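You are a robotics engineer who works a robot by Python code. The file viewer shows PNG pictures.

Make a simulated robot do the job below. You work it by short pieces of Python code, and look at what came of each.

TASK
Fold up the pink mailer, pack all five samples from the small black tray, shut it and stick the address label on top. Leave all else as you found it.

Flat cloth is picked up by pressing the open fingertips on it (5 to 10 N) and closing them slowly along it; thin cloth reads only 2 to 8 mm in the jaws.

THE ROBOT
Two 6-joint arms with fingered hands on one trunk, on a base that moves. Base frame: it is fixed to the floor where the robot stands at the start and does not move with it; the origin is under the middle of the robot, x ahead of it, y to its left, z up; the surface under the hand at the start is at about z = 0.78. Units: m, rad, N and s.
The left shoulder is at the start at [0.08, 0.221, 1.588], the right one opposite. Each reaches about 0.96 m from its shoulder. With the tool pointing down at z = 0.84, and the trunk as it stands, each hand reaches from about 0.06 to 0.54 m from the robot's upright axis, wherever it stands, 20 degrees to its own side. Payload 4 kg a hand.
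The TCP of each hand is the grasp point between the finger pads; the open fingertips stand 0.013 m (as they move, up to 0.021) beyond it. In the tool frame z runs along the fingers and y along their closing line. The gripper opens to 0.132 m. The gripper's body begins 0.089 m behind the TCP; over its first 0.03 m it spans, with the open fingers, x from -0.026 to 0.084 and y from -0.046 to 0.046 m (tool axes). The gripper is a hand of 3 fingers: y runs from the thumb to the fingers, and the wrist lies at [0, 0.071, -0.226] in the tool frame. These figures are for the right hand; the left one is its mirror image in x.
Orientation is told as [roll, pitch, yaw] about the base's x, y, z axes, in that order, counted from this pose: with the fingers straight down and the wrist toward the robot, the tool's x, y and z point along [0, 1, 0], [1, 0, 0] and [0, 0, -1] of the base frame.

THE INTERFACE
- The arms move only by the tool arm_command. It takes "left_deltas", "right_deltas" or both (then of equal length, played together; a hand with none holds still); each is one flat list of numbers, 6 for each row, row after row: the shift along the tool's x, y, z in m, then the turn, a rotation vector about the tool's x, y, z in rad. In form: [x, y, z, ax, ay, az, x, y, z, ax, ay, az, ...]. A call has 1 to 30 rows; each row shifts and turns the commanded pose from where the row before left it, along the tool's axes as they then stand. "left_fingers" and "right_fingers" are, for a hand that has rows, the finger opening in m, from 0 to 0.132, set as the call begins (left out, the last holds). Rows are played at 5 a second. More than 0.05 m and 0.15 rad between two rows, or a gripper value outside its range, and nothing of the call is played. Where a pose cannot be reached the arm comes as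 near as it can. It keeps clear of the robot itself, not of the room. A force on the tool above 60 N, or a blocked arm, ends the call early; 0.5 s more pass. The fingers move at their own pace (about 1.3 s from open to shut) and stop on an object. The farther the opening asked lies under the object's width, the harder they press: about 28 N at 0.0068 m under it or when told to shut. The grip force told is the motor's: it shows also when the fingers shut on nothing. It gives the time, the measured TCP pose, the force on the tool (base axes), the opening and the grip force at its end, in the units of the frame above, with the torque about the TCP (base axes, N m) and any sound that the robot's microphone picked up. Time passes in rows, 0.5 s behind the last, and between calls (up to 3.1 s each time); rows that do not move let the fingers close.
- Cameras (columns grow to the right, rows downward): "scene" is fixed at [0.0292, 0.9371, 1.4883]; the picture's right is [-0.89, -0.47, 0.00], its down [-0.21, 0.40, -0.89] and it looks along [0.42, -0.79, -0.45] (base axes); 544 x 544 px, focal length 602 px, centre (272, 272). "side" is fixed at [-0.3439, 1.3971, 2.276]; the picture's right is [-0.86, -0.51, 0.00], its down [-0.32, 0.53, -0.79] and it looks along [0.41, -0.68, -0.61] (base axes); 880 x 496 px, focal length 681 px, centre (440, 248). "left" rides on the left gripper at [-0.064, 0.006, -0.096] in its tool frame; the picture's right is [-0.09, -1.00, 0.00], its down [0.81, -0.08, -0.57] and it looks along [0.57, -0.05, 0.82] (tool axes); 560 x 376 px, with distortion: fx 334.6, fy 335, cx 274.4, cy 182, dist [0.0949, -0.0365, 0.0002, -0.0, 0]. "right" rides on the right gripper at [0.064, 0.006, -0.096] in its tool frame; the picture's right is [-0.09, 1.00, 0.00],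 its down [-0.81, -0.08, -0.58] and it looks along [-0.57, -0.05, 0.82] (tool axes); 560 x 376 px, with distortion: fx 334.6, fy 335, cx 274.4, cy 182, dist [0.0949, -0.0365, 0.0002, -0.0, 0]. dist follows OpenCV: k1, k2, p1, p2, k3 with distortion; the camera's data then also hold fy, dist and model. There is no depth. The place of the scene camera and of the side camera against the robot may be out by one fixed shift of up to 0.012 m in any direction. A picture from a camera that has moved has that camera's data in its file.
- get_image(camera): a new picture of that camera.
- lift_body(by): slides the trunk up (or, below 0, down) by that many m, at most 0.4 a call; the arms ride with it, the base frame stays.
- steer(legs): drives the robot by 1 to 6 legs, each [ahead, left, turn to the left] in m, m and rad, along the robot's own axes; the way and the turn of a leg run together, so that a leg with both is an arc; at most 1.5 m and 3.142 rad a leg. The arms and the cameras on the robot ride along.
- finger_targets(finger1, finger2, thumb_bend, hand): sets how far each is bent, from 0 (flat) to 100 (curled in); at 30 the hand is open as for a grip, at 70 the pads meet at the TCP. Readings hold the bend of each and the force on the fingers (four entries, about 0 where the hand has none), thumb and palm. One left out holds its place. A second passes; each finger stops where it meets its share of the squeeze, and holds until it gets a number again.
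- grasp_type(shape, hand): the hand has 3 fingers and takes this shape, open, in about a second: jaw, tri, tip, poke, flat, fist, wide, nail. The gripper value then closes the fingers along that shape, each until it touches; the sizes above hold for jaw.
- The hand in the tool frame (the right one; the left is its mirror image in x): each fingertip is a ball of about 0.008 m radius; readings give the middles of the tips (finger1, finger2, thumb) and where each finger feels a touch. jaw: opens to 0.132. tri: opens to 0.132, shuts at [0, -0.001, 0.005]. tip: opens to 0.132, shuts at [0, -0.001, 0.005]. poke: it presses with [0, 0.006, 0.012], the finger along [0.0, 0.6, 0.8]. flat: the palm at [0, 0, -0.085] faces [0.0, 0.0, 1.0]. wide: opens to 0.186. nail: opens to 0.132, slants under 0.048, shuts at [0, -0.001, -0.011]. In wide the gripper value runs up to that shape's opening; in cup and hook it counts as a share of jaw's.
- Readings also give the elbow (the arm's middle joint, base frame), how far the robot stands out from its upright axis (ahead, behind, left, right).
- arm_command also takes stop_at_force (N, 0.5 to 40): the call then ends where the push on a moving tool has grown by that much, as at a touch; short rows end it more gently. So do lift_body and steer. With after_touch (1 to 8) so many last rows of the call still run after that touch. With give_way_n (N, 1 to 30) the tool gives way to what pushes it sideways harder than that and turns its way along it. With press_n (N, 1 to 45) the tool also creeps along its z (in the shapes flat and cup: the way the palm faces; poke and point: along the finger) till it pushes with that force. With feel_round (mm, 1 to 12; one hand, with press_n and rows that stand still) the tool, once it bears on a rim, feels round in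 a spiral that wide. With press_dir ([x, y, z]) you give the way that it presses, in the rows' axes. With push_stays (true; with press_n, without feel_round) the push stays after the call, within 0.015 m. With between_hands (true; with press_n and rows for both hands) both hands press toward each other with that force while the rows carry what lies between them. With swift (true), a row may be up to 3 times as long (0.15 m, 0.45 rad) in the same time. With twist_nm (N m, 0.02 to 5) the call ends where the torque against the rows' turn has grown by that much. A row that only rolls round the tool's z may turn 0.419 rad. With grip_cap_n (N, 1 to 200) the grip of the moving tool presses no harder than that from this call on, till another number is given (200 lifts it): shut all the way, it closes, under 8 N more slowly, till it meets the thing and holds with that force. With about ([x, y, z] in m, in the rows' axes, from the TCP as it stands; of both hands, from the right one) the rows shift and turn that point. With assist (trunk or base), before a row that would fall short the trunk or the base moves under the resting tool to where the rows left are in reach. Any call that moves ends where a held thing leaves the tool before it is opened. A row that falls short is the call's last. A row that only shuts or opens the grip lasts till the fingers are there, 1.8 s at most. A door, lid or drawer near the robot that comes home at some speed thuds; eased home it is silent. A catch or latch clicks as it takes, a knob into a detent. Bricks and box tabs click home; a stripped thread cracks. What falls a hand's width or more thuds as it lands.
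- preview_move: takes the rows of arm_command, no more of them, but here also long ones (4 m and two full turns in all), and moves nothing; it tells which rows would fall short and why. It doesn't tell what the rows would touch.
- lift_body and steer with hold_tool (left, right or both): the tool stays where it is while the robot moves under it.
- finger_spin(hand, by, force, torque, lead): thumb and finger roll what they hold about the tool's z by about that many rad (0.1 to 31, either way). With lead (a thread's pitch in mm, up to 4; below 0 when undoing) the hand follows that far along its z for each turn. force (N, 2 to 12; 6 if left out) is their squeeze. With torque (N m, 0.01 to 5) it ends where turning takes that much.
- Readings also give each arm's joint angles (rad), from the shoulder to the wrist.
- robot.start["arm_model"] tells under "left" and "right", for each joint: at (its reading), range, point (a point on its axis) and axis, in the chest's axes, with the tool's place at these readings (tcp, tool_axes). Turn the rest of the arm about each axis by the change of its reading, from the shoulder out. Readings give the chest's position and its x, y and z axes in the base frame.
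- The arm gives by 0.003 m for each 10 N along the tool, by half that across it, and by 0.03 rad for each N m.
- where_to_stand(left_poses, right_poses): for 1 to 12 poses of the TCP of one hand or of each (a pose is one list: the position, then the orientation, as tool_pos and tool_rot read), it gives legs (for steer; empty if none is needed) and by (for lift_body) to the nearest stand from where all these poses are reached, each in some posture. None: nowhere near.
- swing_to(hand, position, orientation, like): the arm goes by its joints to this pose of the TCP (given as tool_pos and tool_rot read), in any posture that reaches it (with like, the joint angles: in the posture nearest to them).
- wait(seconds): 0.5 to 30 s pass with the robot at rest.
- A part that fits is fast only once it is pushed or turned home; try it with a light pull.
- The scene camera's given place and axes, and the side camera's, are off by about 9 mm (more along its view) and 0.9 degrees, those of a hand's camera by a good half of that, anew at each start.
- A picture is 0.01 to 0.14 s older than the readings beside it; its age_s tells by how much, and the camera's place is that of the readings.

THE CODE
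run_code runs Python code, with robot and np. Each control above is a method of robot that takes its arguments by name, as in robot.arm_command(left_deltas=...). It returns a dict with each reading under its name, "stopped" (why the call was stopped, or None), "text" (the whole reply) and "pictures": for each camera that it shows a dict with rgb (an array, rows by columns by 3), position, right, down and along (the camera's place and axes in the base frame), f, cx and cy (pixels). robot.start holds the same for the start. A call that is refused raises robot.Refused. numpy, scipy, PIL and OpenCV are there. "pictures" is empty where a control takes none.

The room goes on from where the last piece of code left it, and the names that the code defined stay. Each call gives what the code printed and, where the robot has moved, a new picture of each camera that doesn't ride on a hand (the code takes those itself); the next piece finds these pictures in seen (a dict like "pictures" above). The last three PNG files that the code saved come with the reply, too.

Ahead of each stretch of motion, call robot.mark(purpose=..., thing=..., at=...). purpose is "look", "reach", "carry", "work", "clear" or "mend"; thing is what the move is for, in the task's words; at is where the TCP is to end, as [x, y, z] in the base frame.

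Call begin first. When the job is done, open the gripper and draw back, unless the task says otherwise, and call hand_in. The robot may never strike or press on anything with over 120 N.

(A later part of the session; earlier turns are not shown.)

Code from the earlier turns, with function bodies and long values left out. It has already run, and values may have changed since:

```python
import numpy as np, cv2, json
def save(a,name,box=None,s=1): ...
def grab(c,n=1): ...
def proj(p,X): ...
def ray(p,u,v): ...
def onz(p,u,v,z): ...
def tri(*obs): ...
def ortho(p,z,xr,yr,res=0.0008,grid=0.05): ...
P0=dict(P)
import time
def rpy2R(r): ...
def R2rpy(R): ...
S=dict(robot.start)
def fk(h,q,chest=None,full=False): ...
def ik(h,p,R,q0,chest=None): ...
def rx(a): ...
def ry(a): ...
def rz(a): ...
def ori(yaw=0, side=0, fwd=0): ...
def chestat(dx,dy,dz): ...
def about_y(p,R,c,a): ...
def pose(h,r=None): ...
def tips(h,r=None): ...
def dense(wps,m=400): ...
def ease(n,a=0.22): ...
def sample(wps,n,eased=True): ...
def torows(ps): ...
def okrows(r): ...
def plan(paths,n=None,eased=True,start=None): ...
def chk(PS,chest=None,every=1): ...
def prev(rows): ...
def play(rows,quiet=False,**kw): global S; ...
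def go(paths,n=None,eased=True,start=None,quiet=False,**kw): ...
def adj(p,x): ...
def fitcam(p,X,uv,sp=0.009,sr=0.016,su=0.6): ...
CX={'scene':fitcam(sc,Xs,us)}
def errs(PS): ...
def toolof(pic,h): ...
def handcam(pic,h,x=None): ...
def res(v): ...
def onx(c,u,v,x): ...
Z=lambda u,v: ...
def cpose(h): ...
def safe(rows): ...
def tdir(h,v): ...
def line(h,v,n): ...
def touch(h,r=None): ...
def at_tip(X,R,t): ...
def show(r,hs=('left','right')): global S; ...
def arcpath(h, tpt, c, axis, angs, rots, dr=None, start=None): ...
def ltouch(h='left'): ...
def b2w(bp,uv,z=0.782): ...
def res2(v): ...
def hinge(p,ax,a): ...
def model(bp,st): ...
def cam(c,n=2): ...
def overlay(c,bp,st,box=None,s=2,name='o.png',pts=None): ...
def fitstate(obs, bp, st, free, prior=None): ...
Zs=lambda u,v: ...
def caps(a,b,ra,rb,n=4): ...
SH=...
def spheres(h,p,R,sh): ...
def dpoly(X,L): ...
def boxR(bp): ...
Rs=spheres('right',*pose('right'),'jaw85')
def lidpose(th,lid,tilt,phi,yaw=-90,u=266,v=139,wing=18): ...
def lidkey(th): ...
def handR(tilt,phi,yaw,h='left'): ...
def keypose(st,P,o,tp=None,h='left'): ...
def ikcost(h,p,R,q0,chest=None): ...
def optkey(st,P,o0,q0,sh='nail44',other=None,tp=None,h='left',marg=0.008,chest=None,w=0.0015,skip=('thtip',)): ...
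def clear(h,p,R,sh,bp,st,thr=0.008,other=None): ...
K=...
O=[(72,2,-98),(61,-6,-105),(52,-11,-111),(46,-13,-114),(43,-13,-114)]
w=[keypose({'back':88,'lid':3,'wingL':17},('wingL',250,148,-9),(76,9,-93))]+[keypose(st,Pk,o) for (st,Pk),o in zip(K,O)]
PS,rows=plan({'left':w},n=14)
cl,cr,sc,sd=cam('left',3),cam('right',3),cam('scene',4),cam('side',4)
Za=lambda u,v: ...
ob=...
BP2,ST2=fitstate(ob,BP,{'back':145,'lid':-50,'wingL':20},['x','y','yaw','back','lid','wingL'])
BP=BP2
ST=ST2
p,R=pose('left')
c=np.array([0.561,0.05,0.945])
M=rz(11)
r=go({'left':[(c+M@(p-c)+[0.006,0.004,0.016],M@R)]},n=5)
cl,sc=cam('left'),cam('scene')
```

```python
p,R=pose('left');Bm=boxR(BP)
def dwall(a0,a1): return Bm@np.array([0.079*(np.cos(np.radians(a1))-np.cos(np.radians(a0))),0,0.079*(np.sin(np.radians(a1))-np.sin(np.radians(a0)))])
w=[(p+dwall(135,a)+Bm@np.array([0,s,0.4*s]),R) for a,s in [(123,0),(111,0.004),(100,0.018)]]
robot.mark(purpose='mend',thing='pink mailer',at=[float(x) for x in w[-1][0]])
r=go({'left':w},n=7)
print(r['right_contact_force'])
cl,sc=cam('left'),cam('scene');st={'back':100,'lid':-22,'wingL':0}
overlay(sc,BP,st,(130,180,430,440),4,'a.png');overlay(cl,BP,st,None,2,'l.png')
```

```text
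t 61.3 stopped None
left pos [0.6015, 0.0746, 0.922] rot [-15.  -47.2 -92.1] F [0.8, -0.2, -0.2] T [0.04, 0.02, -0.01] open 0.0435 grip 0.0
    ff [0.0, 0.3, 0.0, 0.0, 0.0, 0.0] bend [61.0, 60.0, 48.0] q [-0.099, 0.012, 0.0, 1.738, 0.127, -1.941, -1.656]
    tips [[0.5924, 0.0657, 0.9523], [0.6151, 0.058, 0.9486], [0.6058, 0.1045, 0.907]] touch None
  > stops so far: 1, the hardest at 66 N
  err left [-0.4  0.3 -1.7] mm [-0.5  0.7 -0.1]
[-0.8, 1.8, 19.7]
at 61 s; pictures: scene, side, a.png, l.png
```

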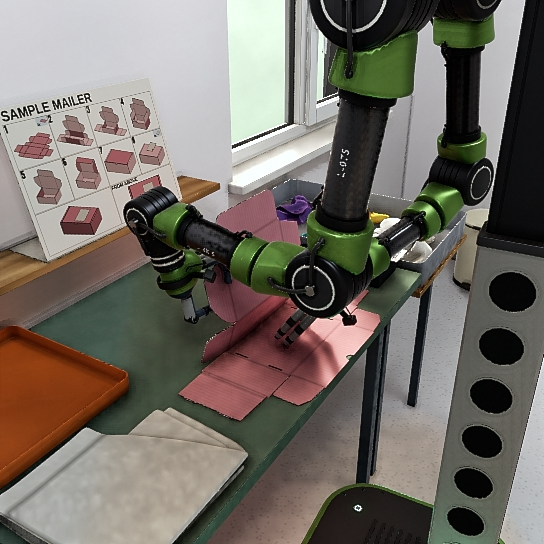

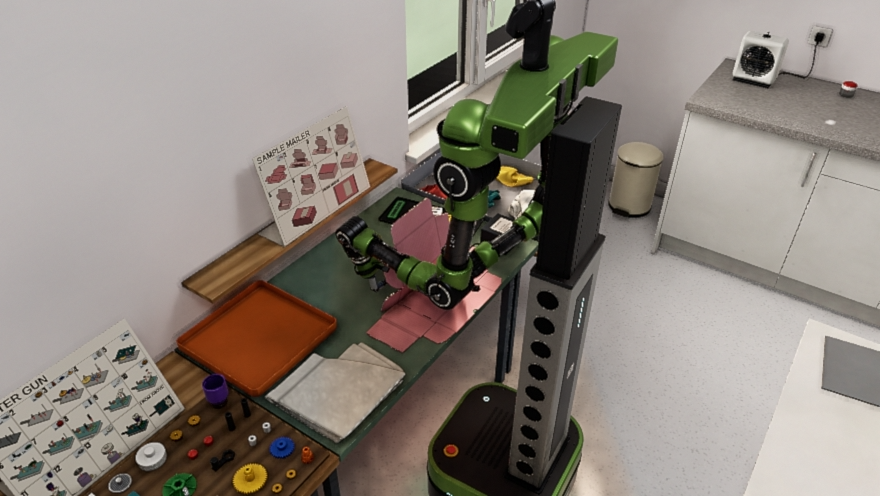

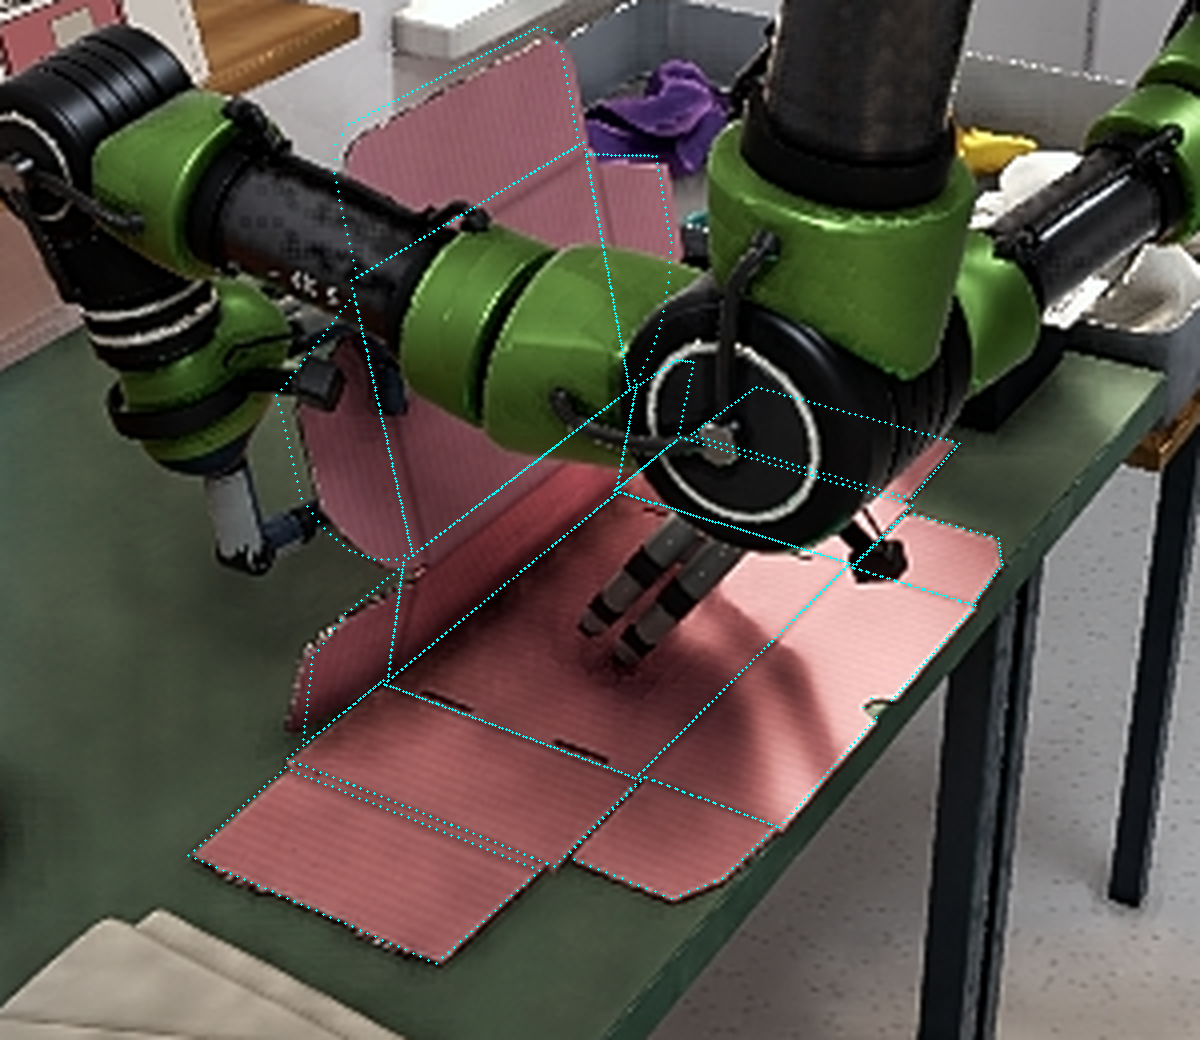

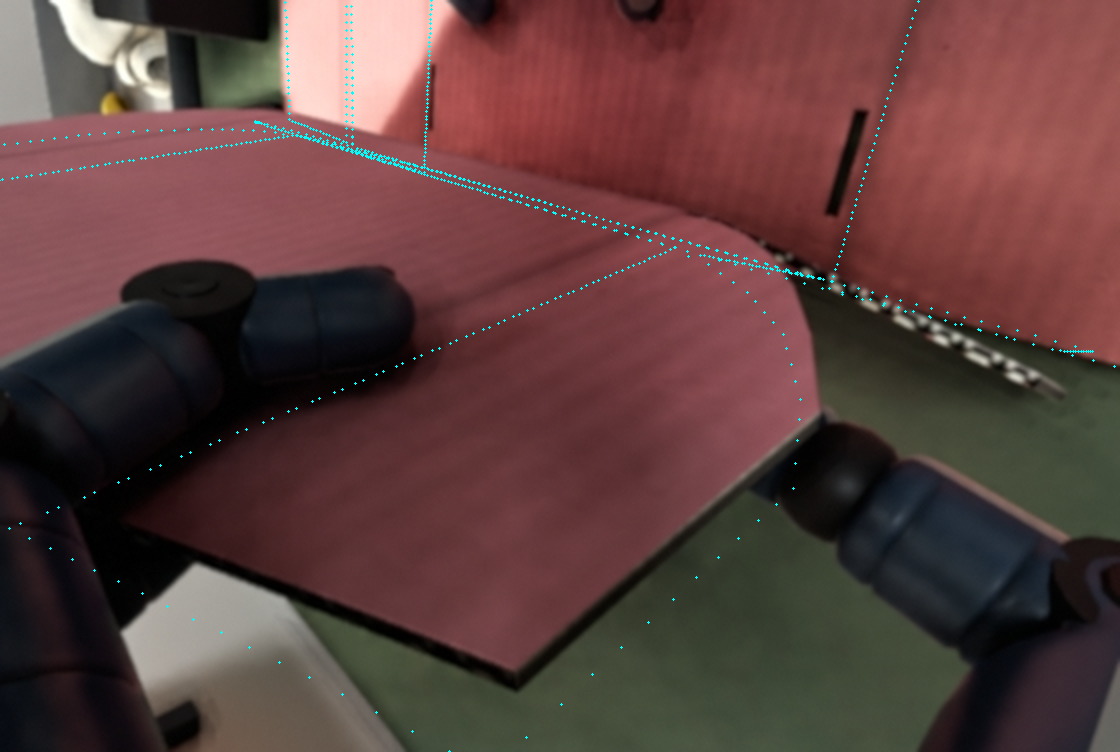

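```python
p,R=pose('left')
w=[(p+Bm@np.array([0.002,0.045,0.004]),R),(p+Bm@np.array([0.0,0.092,0.0]),ry(-5)@R)]
PS,rows=plan({'left':w},n=7);chk(PS)
if safe(rows):
    robot.mark(purpose='mend',thing='pink mailer',at=[float(x) for x in w[-1][0]])
    r=play(rows)
    cl,sc,cr=cam('left'),cam('scene',3),cam('right');st={'back':102,'lid':-30,'wingL':5}
    overlay(sc,BP,st,(130,180,430,440),4,'a.png');overlay(cl,BP,st,None,2,'l.png');overlay(cr,BP,st,None,2,'r.png')
```

```text
left 7 rows; ik err 0.0000 maxstep 0.05 end [ 0.14  0.    1.76  0.08 -1.89 -1.91] min [-0.1   0.    1.72  0.08 -1.96 -1.91] max [ 0.14  0.03  1.76  0.13 -1.89 -1.66]
t 63.4 stopped None
left pos [0.6091, 0.1663, 0.9243] rot [ -8.1 -46.6 -97.4] F [0.5, -0.4, -1.1] T [0.02, -0.02, -0.01] open 0.0441 grip 0.1
    ff [0.1, 0.1, 0.0, 0.1, 0.0, 0.1] bend [61.0, 61.0, 48.0] q [0.141, -0.003, 0.0, 1.773, 0.082, -1.902, -1.918]
    tips [[0.5973, 0.1555, 0.9546], [0.6205, 0.151, 0.9521], [0.6147, 0.1962, 0.9098]] touch None
  > stops so far: 1, the hardest at 66 N
at 63 s; pictures: scene, side, a.png, l.png, r.png
```

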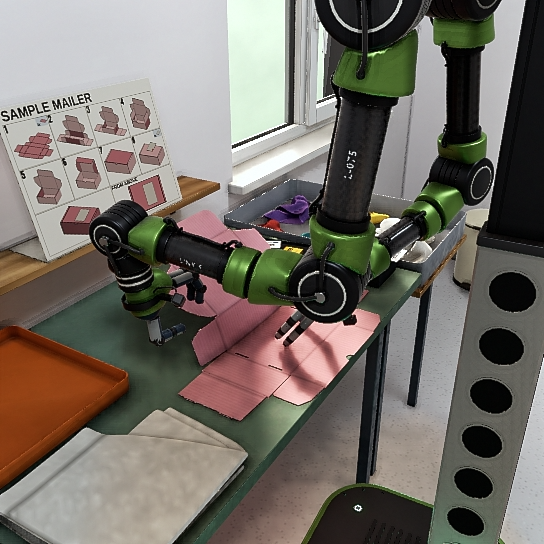

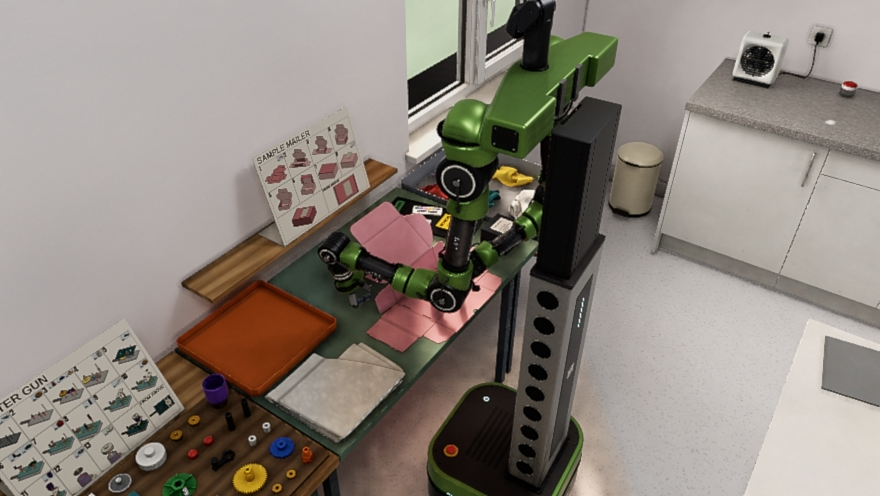

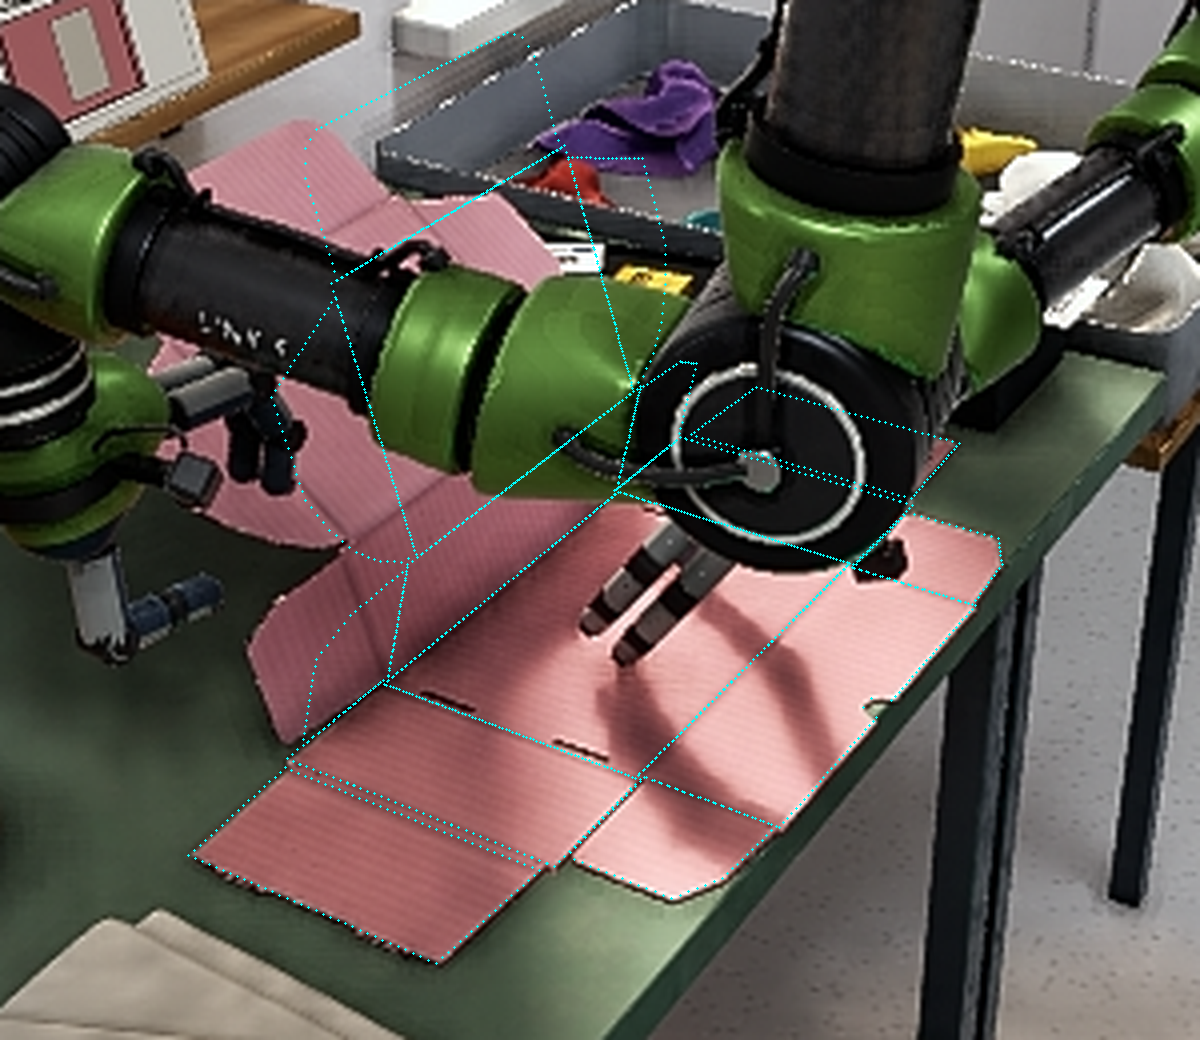

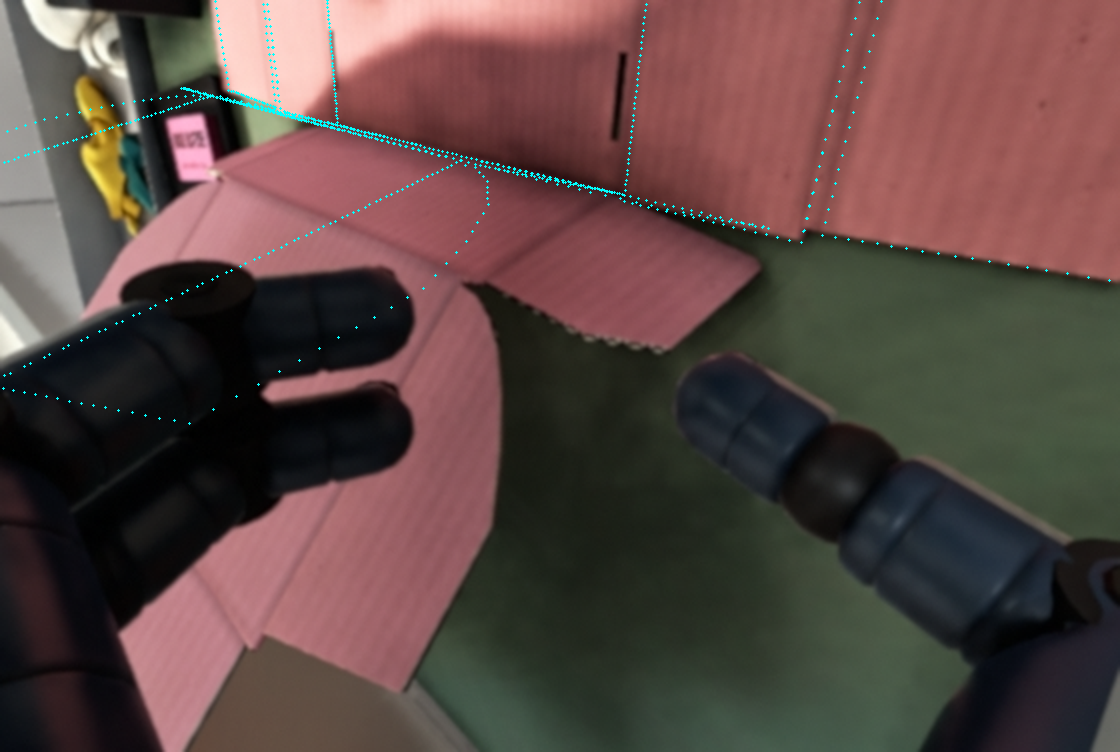

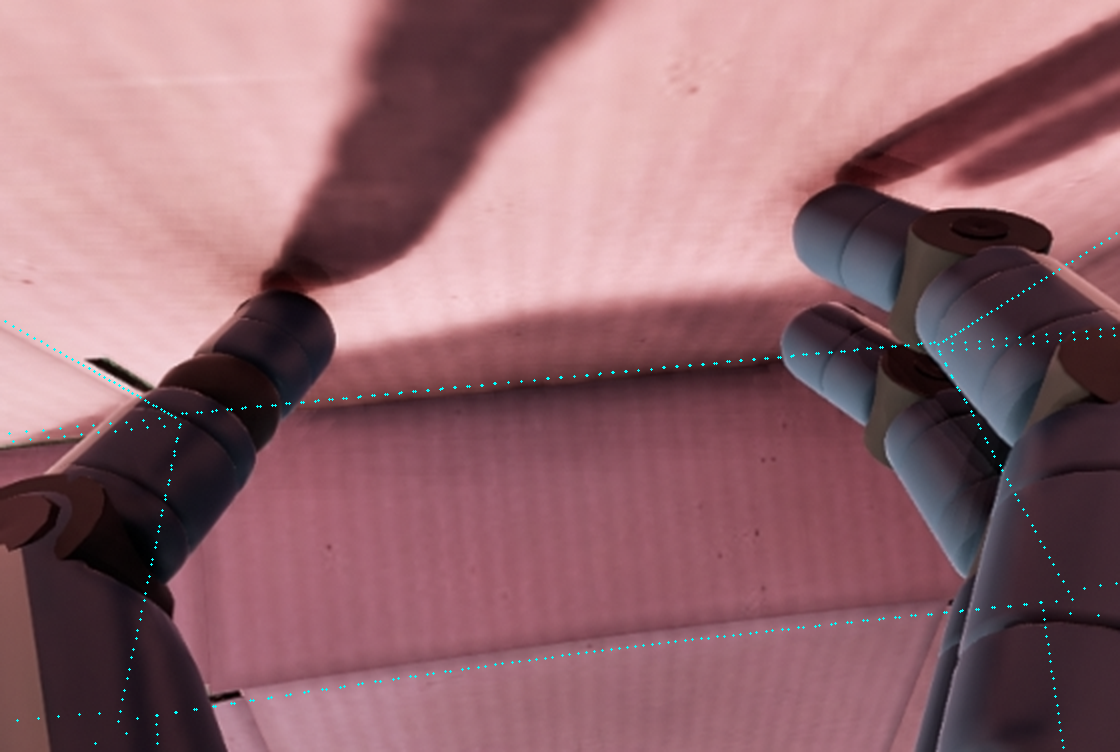

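```python
ob=[(sc,('floor',-79,116.8),Za(643,781)),(sc,('inL',71.5,283),Za(194,856)),(sc,('efL',-138,189),Za(672,902)),(sc,('floor',-56.3,112.5),Za(607,761)),(sc,('floor',25,112.5),Za(472,710)),(sc,('efR',-138,-189),Za(990,538)),(sc,('front',-146,0),Za(865,708)),
 (sc,('wingR',275,-177.4),Za(498,194)),(sc,('flap',373,-97),Za(308,122)),(sc,('lid',157.4,110),Za(345,543)),(sc,('ebL',138,189),Za(248,645)),
 (cl,('wingL',275,177.4),(402/2,692/2)),(cl,('wingL',221,177.4),(492/2,523/2)),(cl,('floor',25,112.5),(623/2,54/2)),(cl,('floor',56.3,112.5),(614/2,139/2)),(cl,('outL',79.5,199.5),(803/2,241/2)),(cl,('ebL',138,189),(668/2,350/2)),(cl,('ebL',85,189),(761/2,267/2)),(cl,('lid',306.5,108.8),(254/2,648/2)),(cl,('lid',157,-110),(218/2,176/2))]
BP,ST=fitstate(ob,BP,{'back':73,'lid':-33,'wingL':5},['x','y','yaw','back','lid','wingL','ebL','flap'])
c0=handcam(P0['left'],'left');s0=adj(P0['scene'],CX['scene'])
E=np.array([onz(c0,790/2,470/2,0.78),onz(c0,712/2,630/2,0.78),onz(c0,662/2,750/2,0.78),onz(s0,100+1283/4,200+298/4,0.78),onz(s0,100+1100/4,200+500/4,0.78),onz(s0,100+805/4,200+858/4,0.78),onz(s0,100+690/4,200+995/4,0.78)])
print(np.round(E,4));EDGE=np.polyfit(E[:,1],E[:,0],1);print(EDGE)
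_,pt=model(BP,ST)
for v in (164,116,90,50,0,-116): X=pt('front',-155.7,v);print(v,np.round(X,4),'overhang',round((np.polyval(EDGE,X[1])-X[0])*1000,1))
sd=cam('side',4)
save(np.hstack([P0['side']['rgb'][190:280,370:550],sd['rgb'][190:280,370:550]]),'b.png',None,4)
overlay(cl,BP,ST,None,2,'l.png');save(ortho(sc,0.781,(0.33,0.5),(-0.3,0.25),res=0.0004,grid=0.02),'a.png')
```

```text
bp [ 0.5174 -0.0491] -4.68 {'back': np.float64(70.3), 'lid': np.float64(-33.0), 'wingL': np.float64(3.2), 'ebL': np.float64(-9.5), 'flap': np.float64(-5.2)} res [-0.1, -1.2, -1.0, -0.5, 0.2, -1.1, 0.3, -0.9, 0.5, -0.6, 2.4, 0.1, 0.9, -1.4, 1.0, -0.4, 1.0, 0.6, 0.5, -1.1, 0.1, -0.8, -0.4, -0.9, 0.7, -0.8, 1.2, -0.1, 1.3, 0.4, -0.2, 0.9, 0.6, -1.1, -0.5, 1.0, 0.4, -0.0, 4.0, 1.5]
[[ 0.3796  0.1713  0.78  ]
 [ 0.3906  0.3485  0.78  ]
 [ 0.396   0.537   0.78  ]
 [ 0.3354 -0.4721  0.78  ]
 [ 0.3602 -0.1794  0.78  ]
 [ 0.3788  0.1723  0.78  ]
 [ 0.3849  0.2729  0.78  ]]
[0.06069867 0.36769697]
164 [0.3756 0.1271 0.781 ] overhang -0.2
116 [0.3717 0.0793 0.781 ] overhang 0.8
90 [0.3696 0.0533 0.781 ] overhang 1.4
50 [0.3663 0.0135 0.781 ] overhang 2.2
0 [ 0.3622 -0.0364  0.781 ] overhang 3.3
-116 [ 0.3528 -0.152   0.781 ] overhang 5.7
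at 63 s; pictures: b.png, l.png, a.png
```

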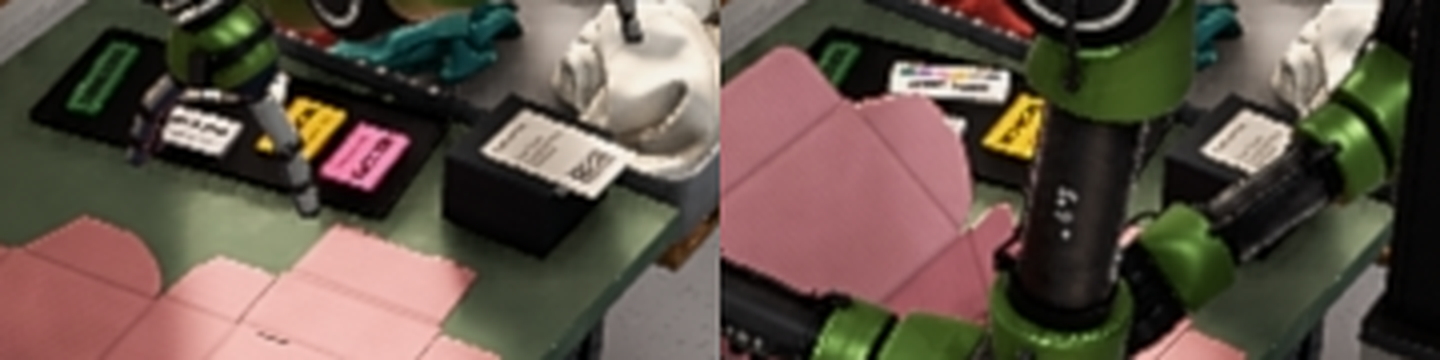

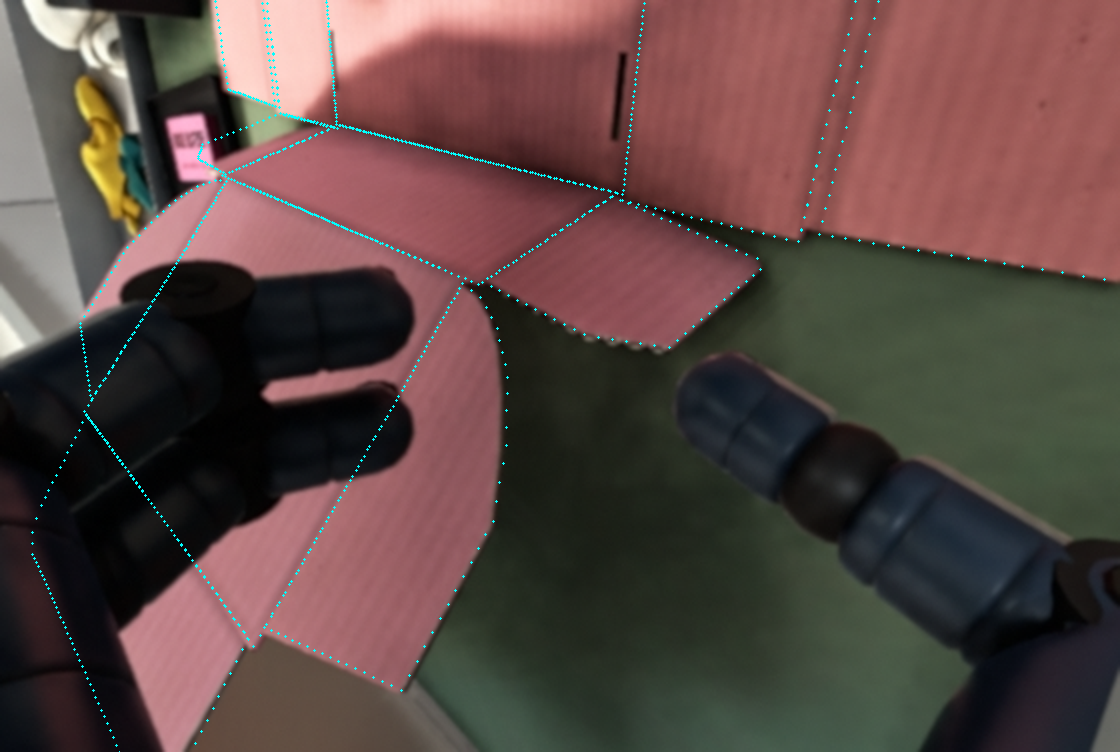

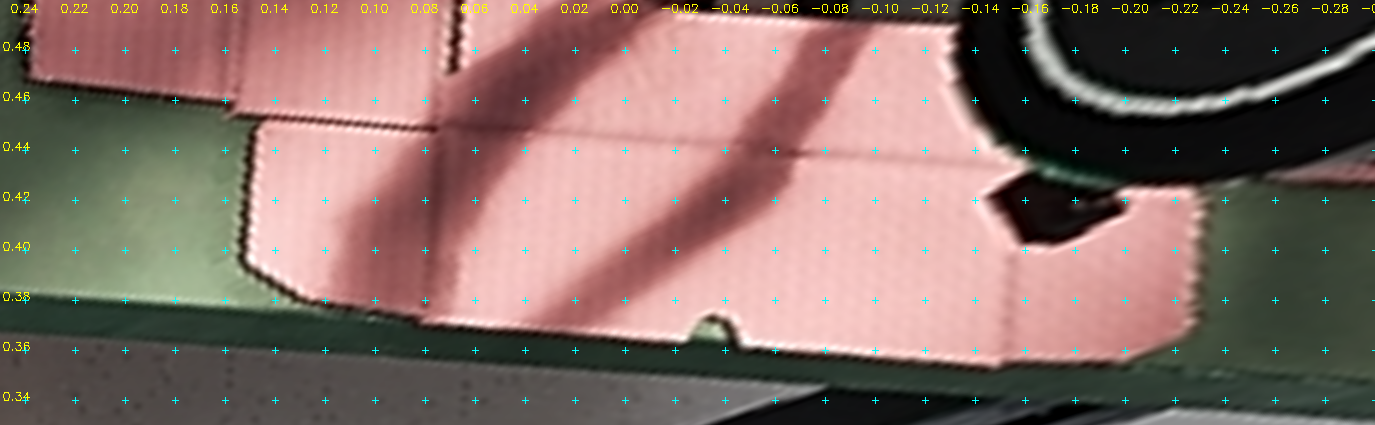

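```python
robot.mark(purpose='reach',thing='pink mailer',at=[0.63,0.125,0.82])
r=robot.grasp_type(shape='poke',hand='left');show(r,['left']);print(r['left_fingertips'],r['right_contact_force'])
time.sleep(0.5)
cl=cam('left');save(cl['rgb'],'l.png',None,2);save(cam('scene',3)['rgb'],'a.png',(110,240,230,360),8)
```

```text
t 65.0 stopped None
left pos [0.6103, 0.1672, 0.9228] rot [ -8.1 -46.7 -97.2] F [0.2, 0.2, 0.4] T [-0.01, 0.03, 0.0] open 0.0 grip 0.0
    ff [0.1, 0.0, 0.0, 0.1, 0.0, 0.0] bend [75.0, 75.0, 71.0] q [0.143, -0.002, 0.0, 1.77, 0.082, -1.902, -1.918]
    tips [[0.6025, 0.1753, 0.9477], [0.6255, 0.1699, 0.9454], [0.6111, 0.1574, 0.9499]] touch None
  > stops so far: 1, the hardest at 66 N
[[-0.0118, 0.0133, -0.0208], [0.012, 0.0133, -0.0207], [0.0004, 0.0263, -0.0118]] [-1.3, 0.5, 20.4]
at 65 s; pictures: scene, side, l.png, a.png
```

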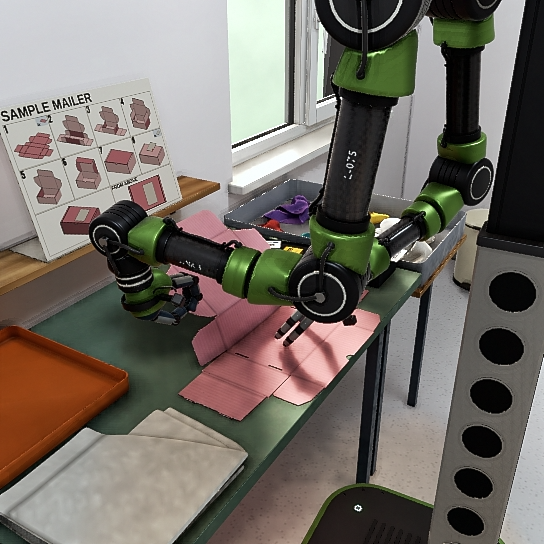

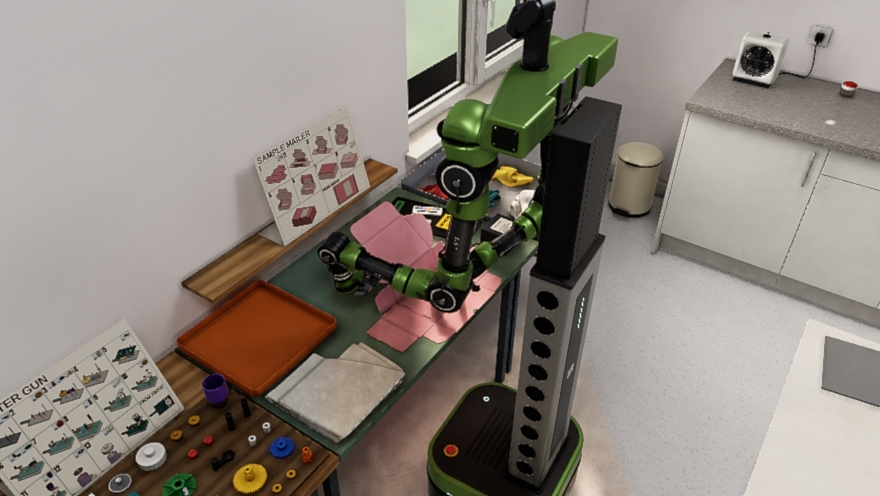

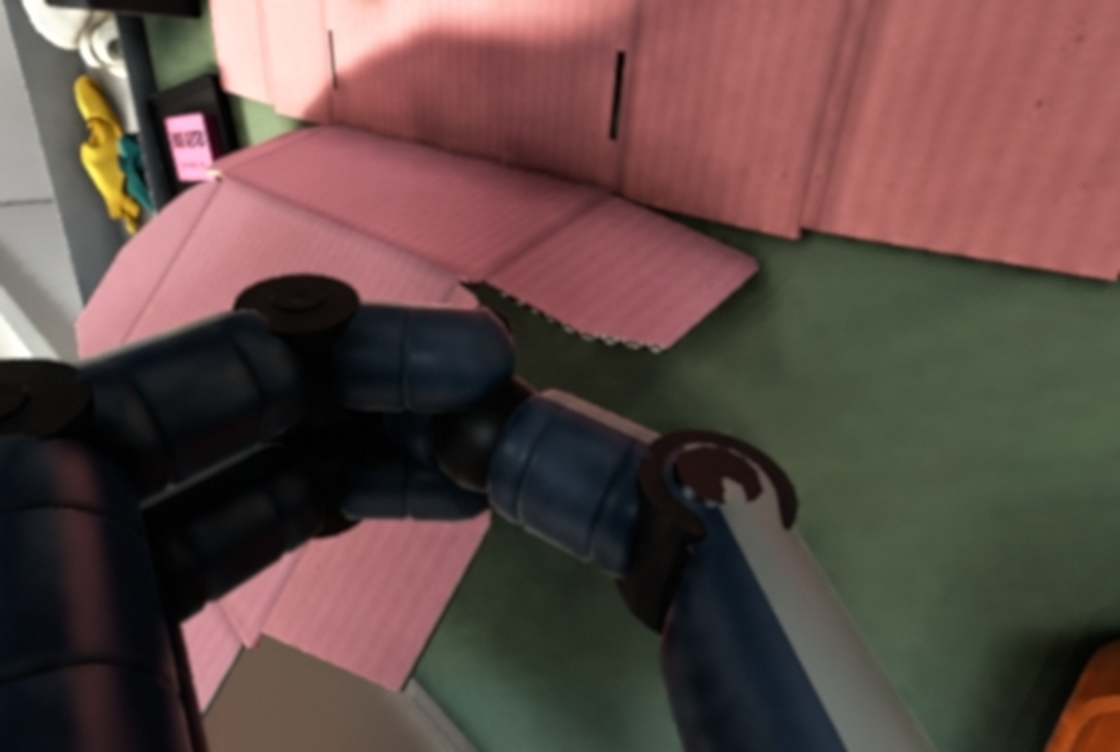

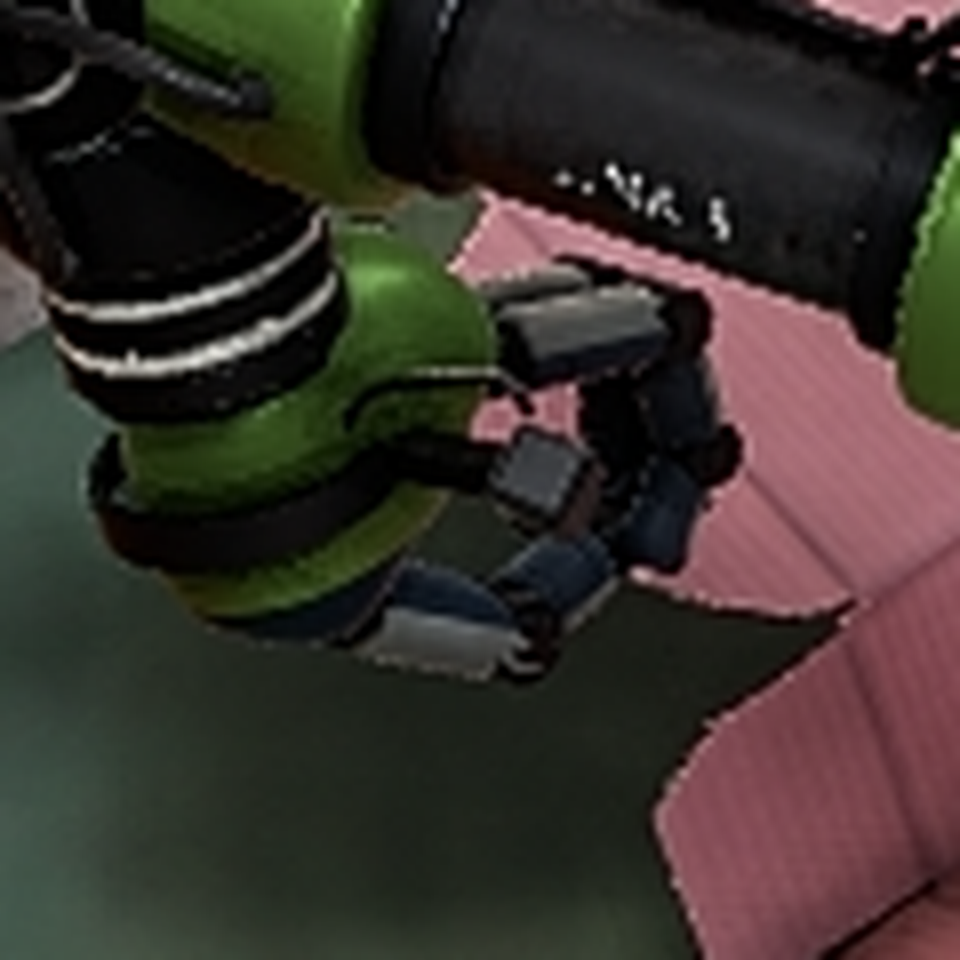

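```python
cl=cam('left');save(cl['rgb'],'l.png',None,2);save(cam('scene',3)['rgb'],'a.png',(110,240,230,360),8)
r=robot.preview_move(left_deltas=[0,0,0,0,0,0]);print(r['text']);print({k:v for k,v in r.items() if k not in('pictures','text')})
```

```text
every row is in reach
left fingertips at the last pose, as now bent (base frame): [[0.602, 0.175, 0.948], [0.625, 0.17, 0.946], [0.61, 0.157, 0.951]]
{'stopped': None, 'every row is in reach': '', 'left fingertips at the last pose, as now bent (base frame)': [[0.602, 0.175, 0.948], [0.625, 0.17, 0.946], [0.61, 0.157, 0.951]]}
at 65 s; pictures: scene, side, l.png, a.png
```

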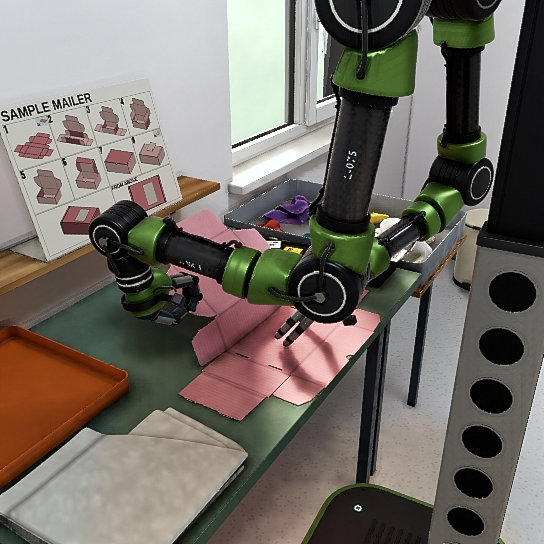

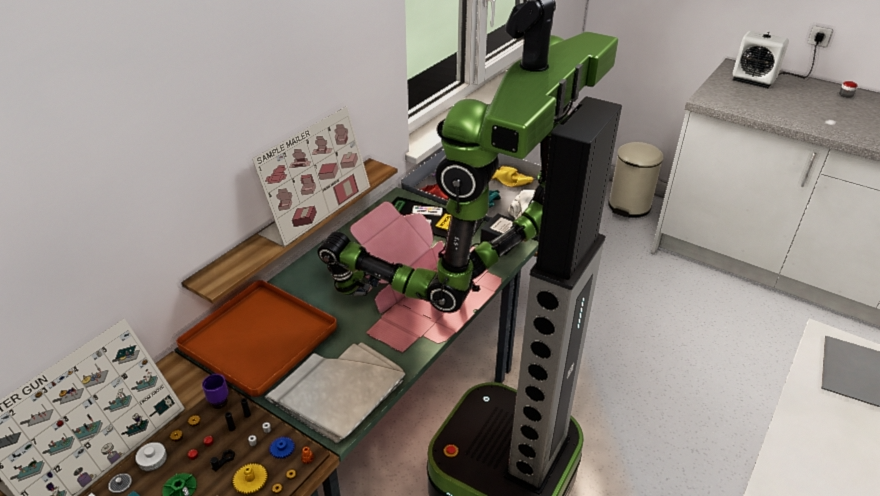

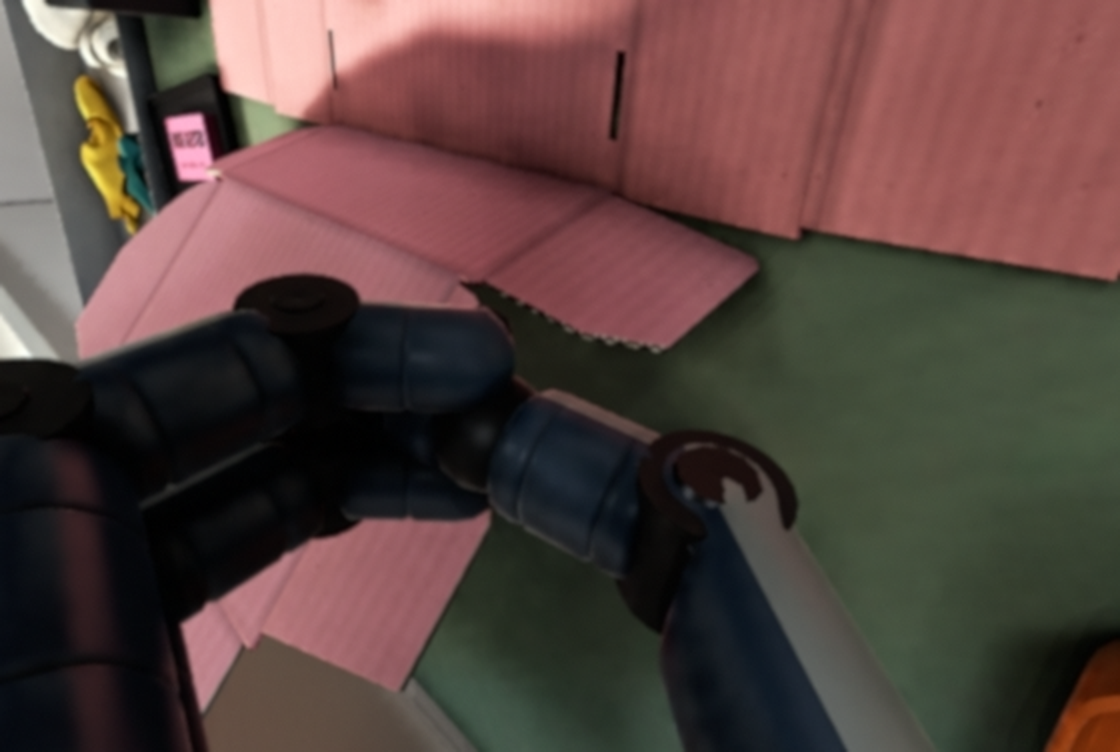

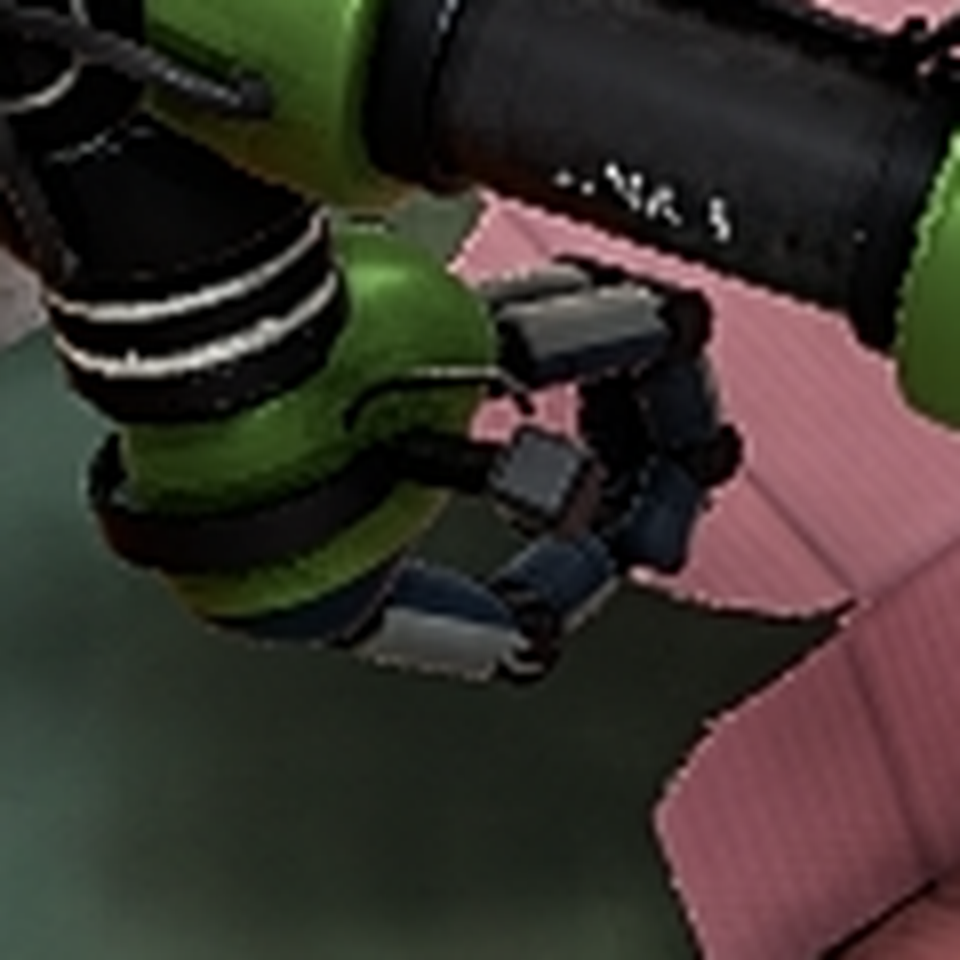

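```python
r=robot.wait(seconds=0.5);show(r,['left']);print(r['left_fingertips'])
cl=cam('left');save(cl['rgb'],'l.png',None,2)
```

```text
t 65.5 stopped None
left pos [0.6103, 0.1671, 0.9228] rot [ -8.1 -46.8 -97.4] F [0.0, -0.4, -0.5] T [-0.03, 0.0, -0.01] open 0.0 grip 0.0
    ff [0.0, 0.1, 0.1, 0.0, 0.1, 0.0] bend [75.0, 75.0, 73.0] q [0.141, -0.002, 0.0, 1.772, 0.082, -1.902, -1.918]
    tips [[0.6023, 0.1749, 0.949], [0.6245, 0.1702, 0.9465], [0.6112, 0.1581, 0.9503]] touch None
  > stops so far: 1, the hardest at 66 N
[[-0.0121, 0.0145, -0.0214], [0.0108, 0.0139, -0.0215], [0.0003, 0.0261, -0.0126]]
at 65 s; pictures: scene, side, l.png
```

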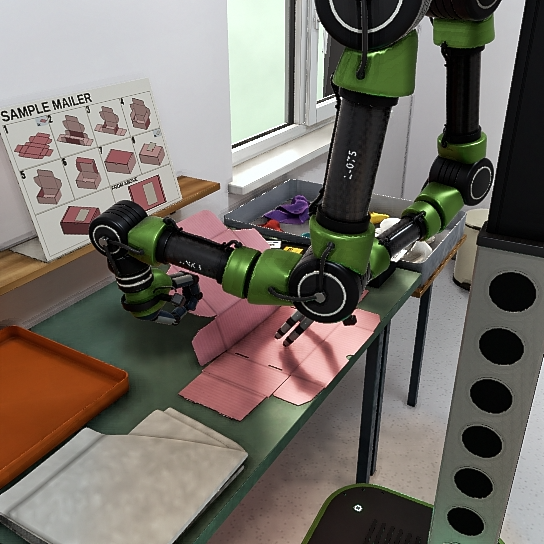

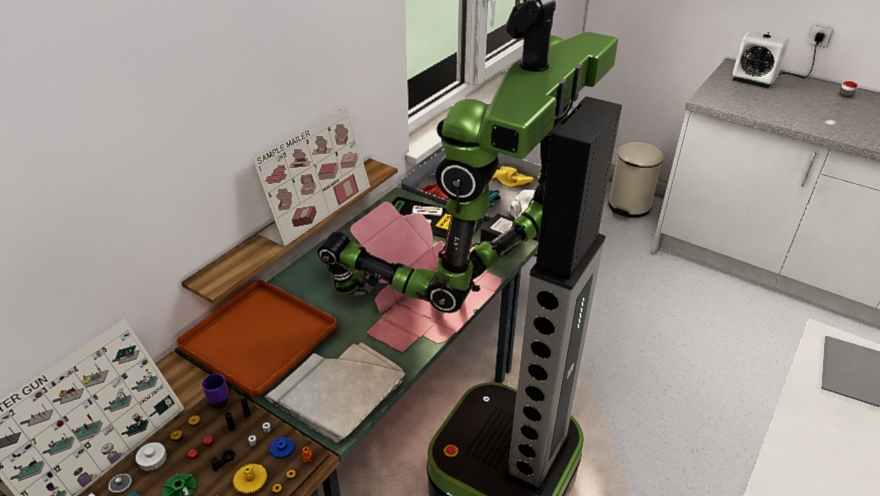

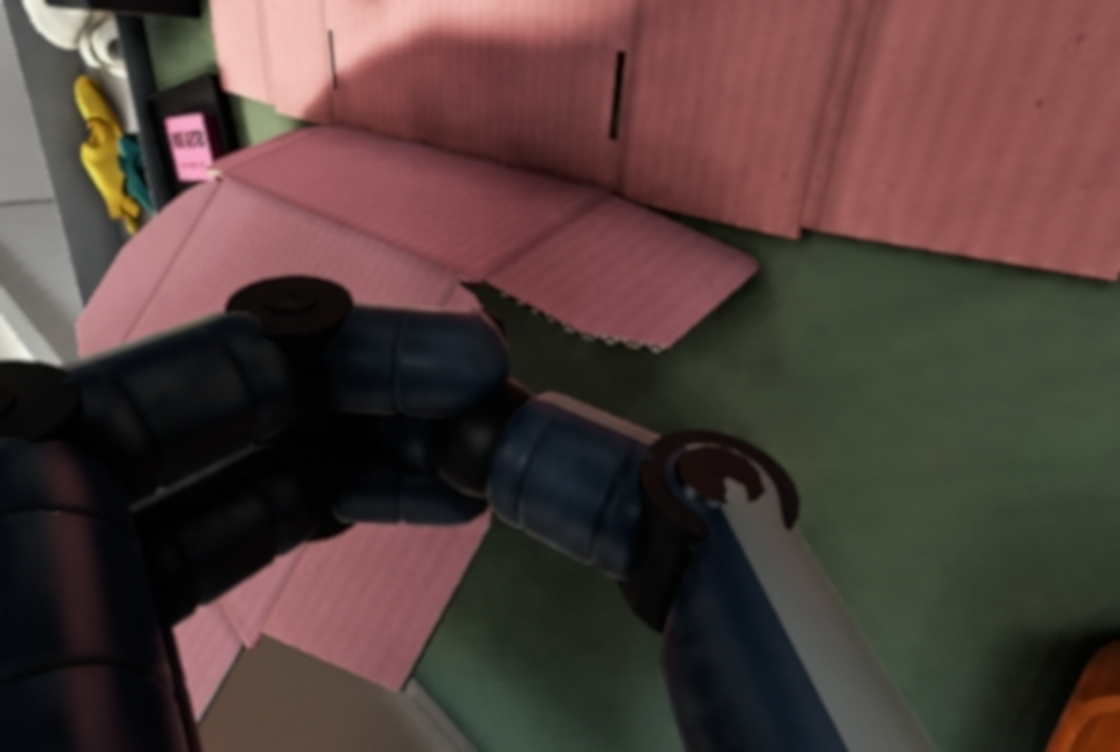

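```python
r=robot.grasp_type(shape='jaw',hand='left');show(r,['left']);print(r['left_fingertips'])
SH['jaw0']=dict(th=[(-0.009,0.004),(-0.020,-0.015),(-0.035,-0.042),(-0.037,-0.092)],f=[(0.008,0.005),(0.021,-0.013),(0.037,-0.040),(0.034,-0.092)])
TC=np.array([0,0,0.005])
ST['ebR']=-30
Rs=spheres('right',*pose('right'),'jaw85')
def earkey(a,back,off,rad=58,hgt=38,ear='ebL',side=1):
    st=dict(ST);st[ear]=a
    st['back' if ear[1]=='b' else 'front']=back
    return st,(ear,(77+hgt)*(1 if ear[1]=='b' else -1),side*(116+rad),-off)
q=np.array(S['left_joint angles'])
for a,bk,off,rad,o0 in [(-9.5,70,27,60,(62,10,-88)),(20,78,21,58,(58,8,-86)),(55,82,17,55,(55,5,-85)),(90,84,14,54,(52,0,-82)),(120,84,17,54,(50,0,-76)),(140,84,19,54,(50,0,-70))]:
    st,Pk=earkey(a,bk,off,rad)
    o,q=optkey(st,Pk,np.array(o0,float),q,sh='jaw0',other=Rs,tp=TC,skip=('thtip','f1tip','f2tip'),marg=0.006)
```

```text
t 66.4 stopped None
left pos [0.6101, 0.1671, 0.9228] rot [ -8.1 -46.8 -97.4] F [0.1, -0.4, -0.1] T [-0.02, -0.04, 0.0] open 0.1295 grip 0.0
    ff [0.0, 0.0, 0.0, 0.0, 0.1, 0.1] bend [33.0, 33.0, 30.0] q [0.141, -0.002, 0.0, 1.77, 0.082, -1.902, -1.918]
    tips [[0.591, 0.1183, 0.9698], [0.6144, 0.1134, 0.9681], [0.6151, 0.212, 0.8663]] touch None
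  > stops so far: 1, the hardest at 66 N
[[-0.0118, 0.0691, 0.0066], [0.0121, 0.0691, 0.0057], [0.0, -0.0721, 0.0058]]
[ 55. -24. -88.] cost 1.8 ik 0.0 [ 0.07  0.33  0.89  0.21 -1.66 -1.66] [('f1', 'ebL', 6.0)]
[ 70. -23. -96.] cost 1.8 ik 0.0 [ 0.18  0.28  0.87  0.36 -1.7  -1.89] [('f1', 'ebL', 6.0), ('f1tip', 'ebL', 1.4)]
[ 72.  -3. -97.] cost 0.8 ik 0.0 [ 0.22  0.02  1.25  0.48 -1.57 -2.06] [('f1', 'ebL', 6.0), ('f1tip', 'ebL', -0.2)]
[ 61.  -1. -88.] cost 0.2 ik 0.0 [ 0.08 -0.21  1.59  0.36 -1.45 -1.75] [('f1', 'ebL', 6.0), ('f2tip', 'ebL', 1.7), ('f1tip', 'ebL', 0.6)]
[ 56.   0. -73.] cost 0.1 ik 0.0 [-0.1  -0.34  1.74  0.26 -1.32 -1.32] [('f2tip', 'ebL', 1.3), ('f2', 'ebL', 6.0)]
[ 58.   0. -70.] cost 0.1 ik 0.0 [-0.15 -0.34  1.72  0.3  -1.26 -1.23] [('f2tip', 'ebL', 1.0), ('f2', 'ebL', 6.0)]
at 66 s; pictures: scene, side
```

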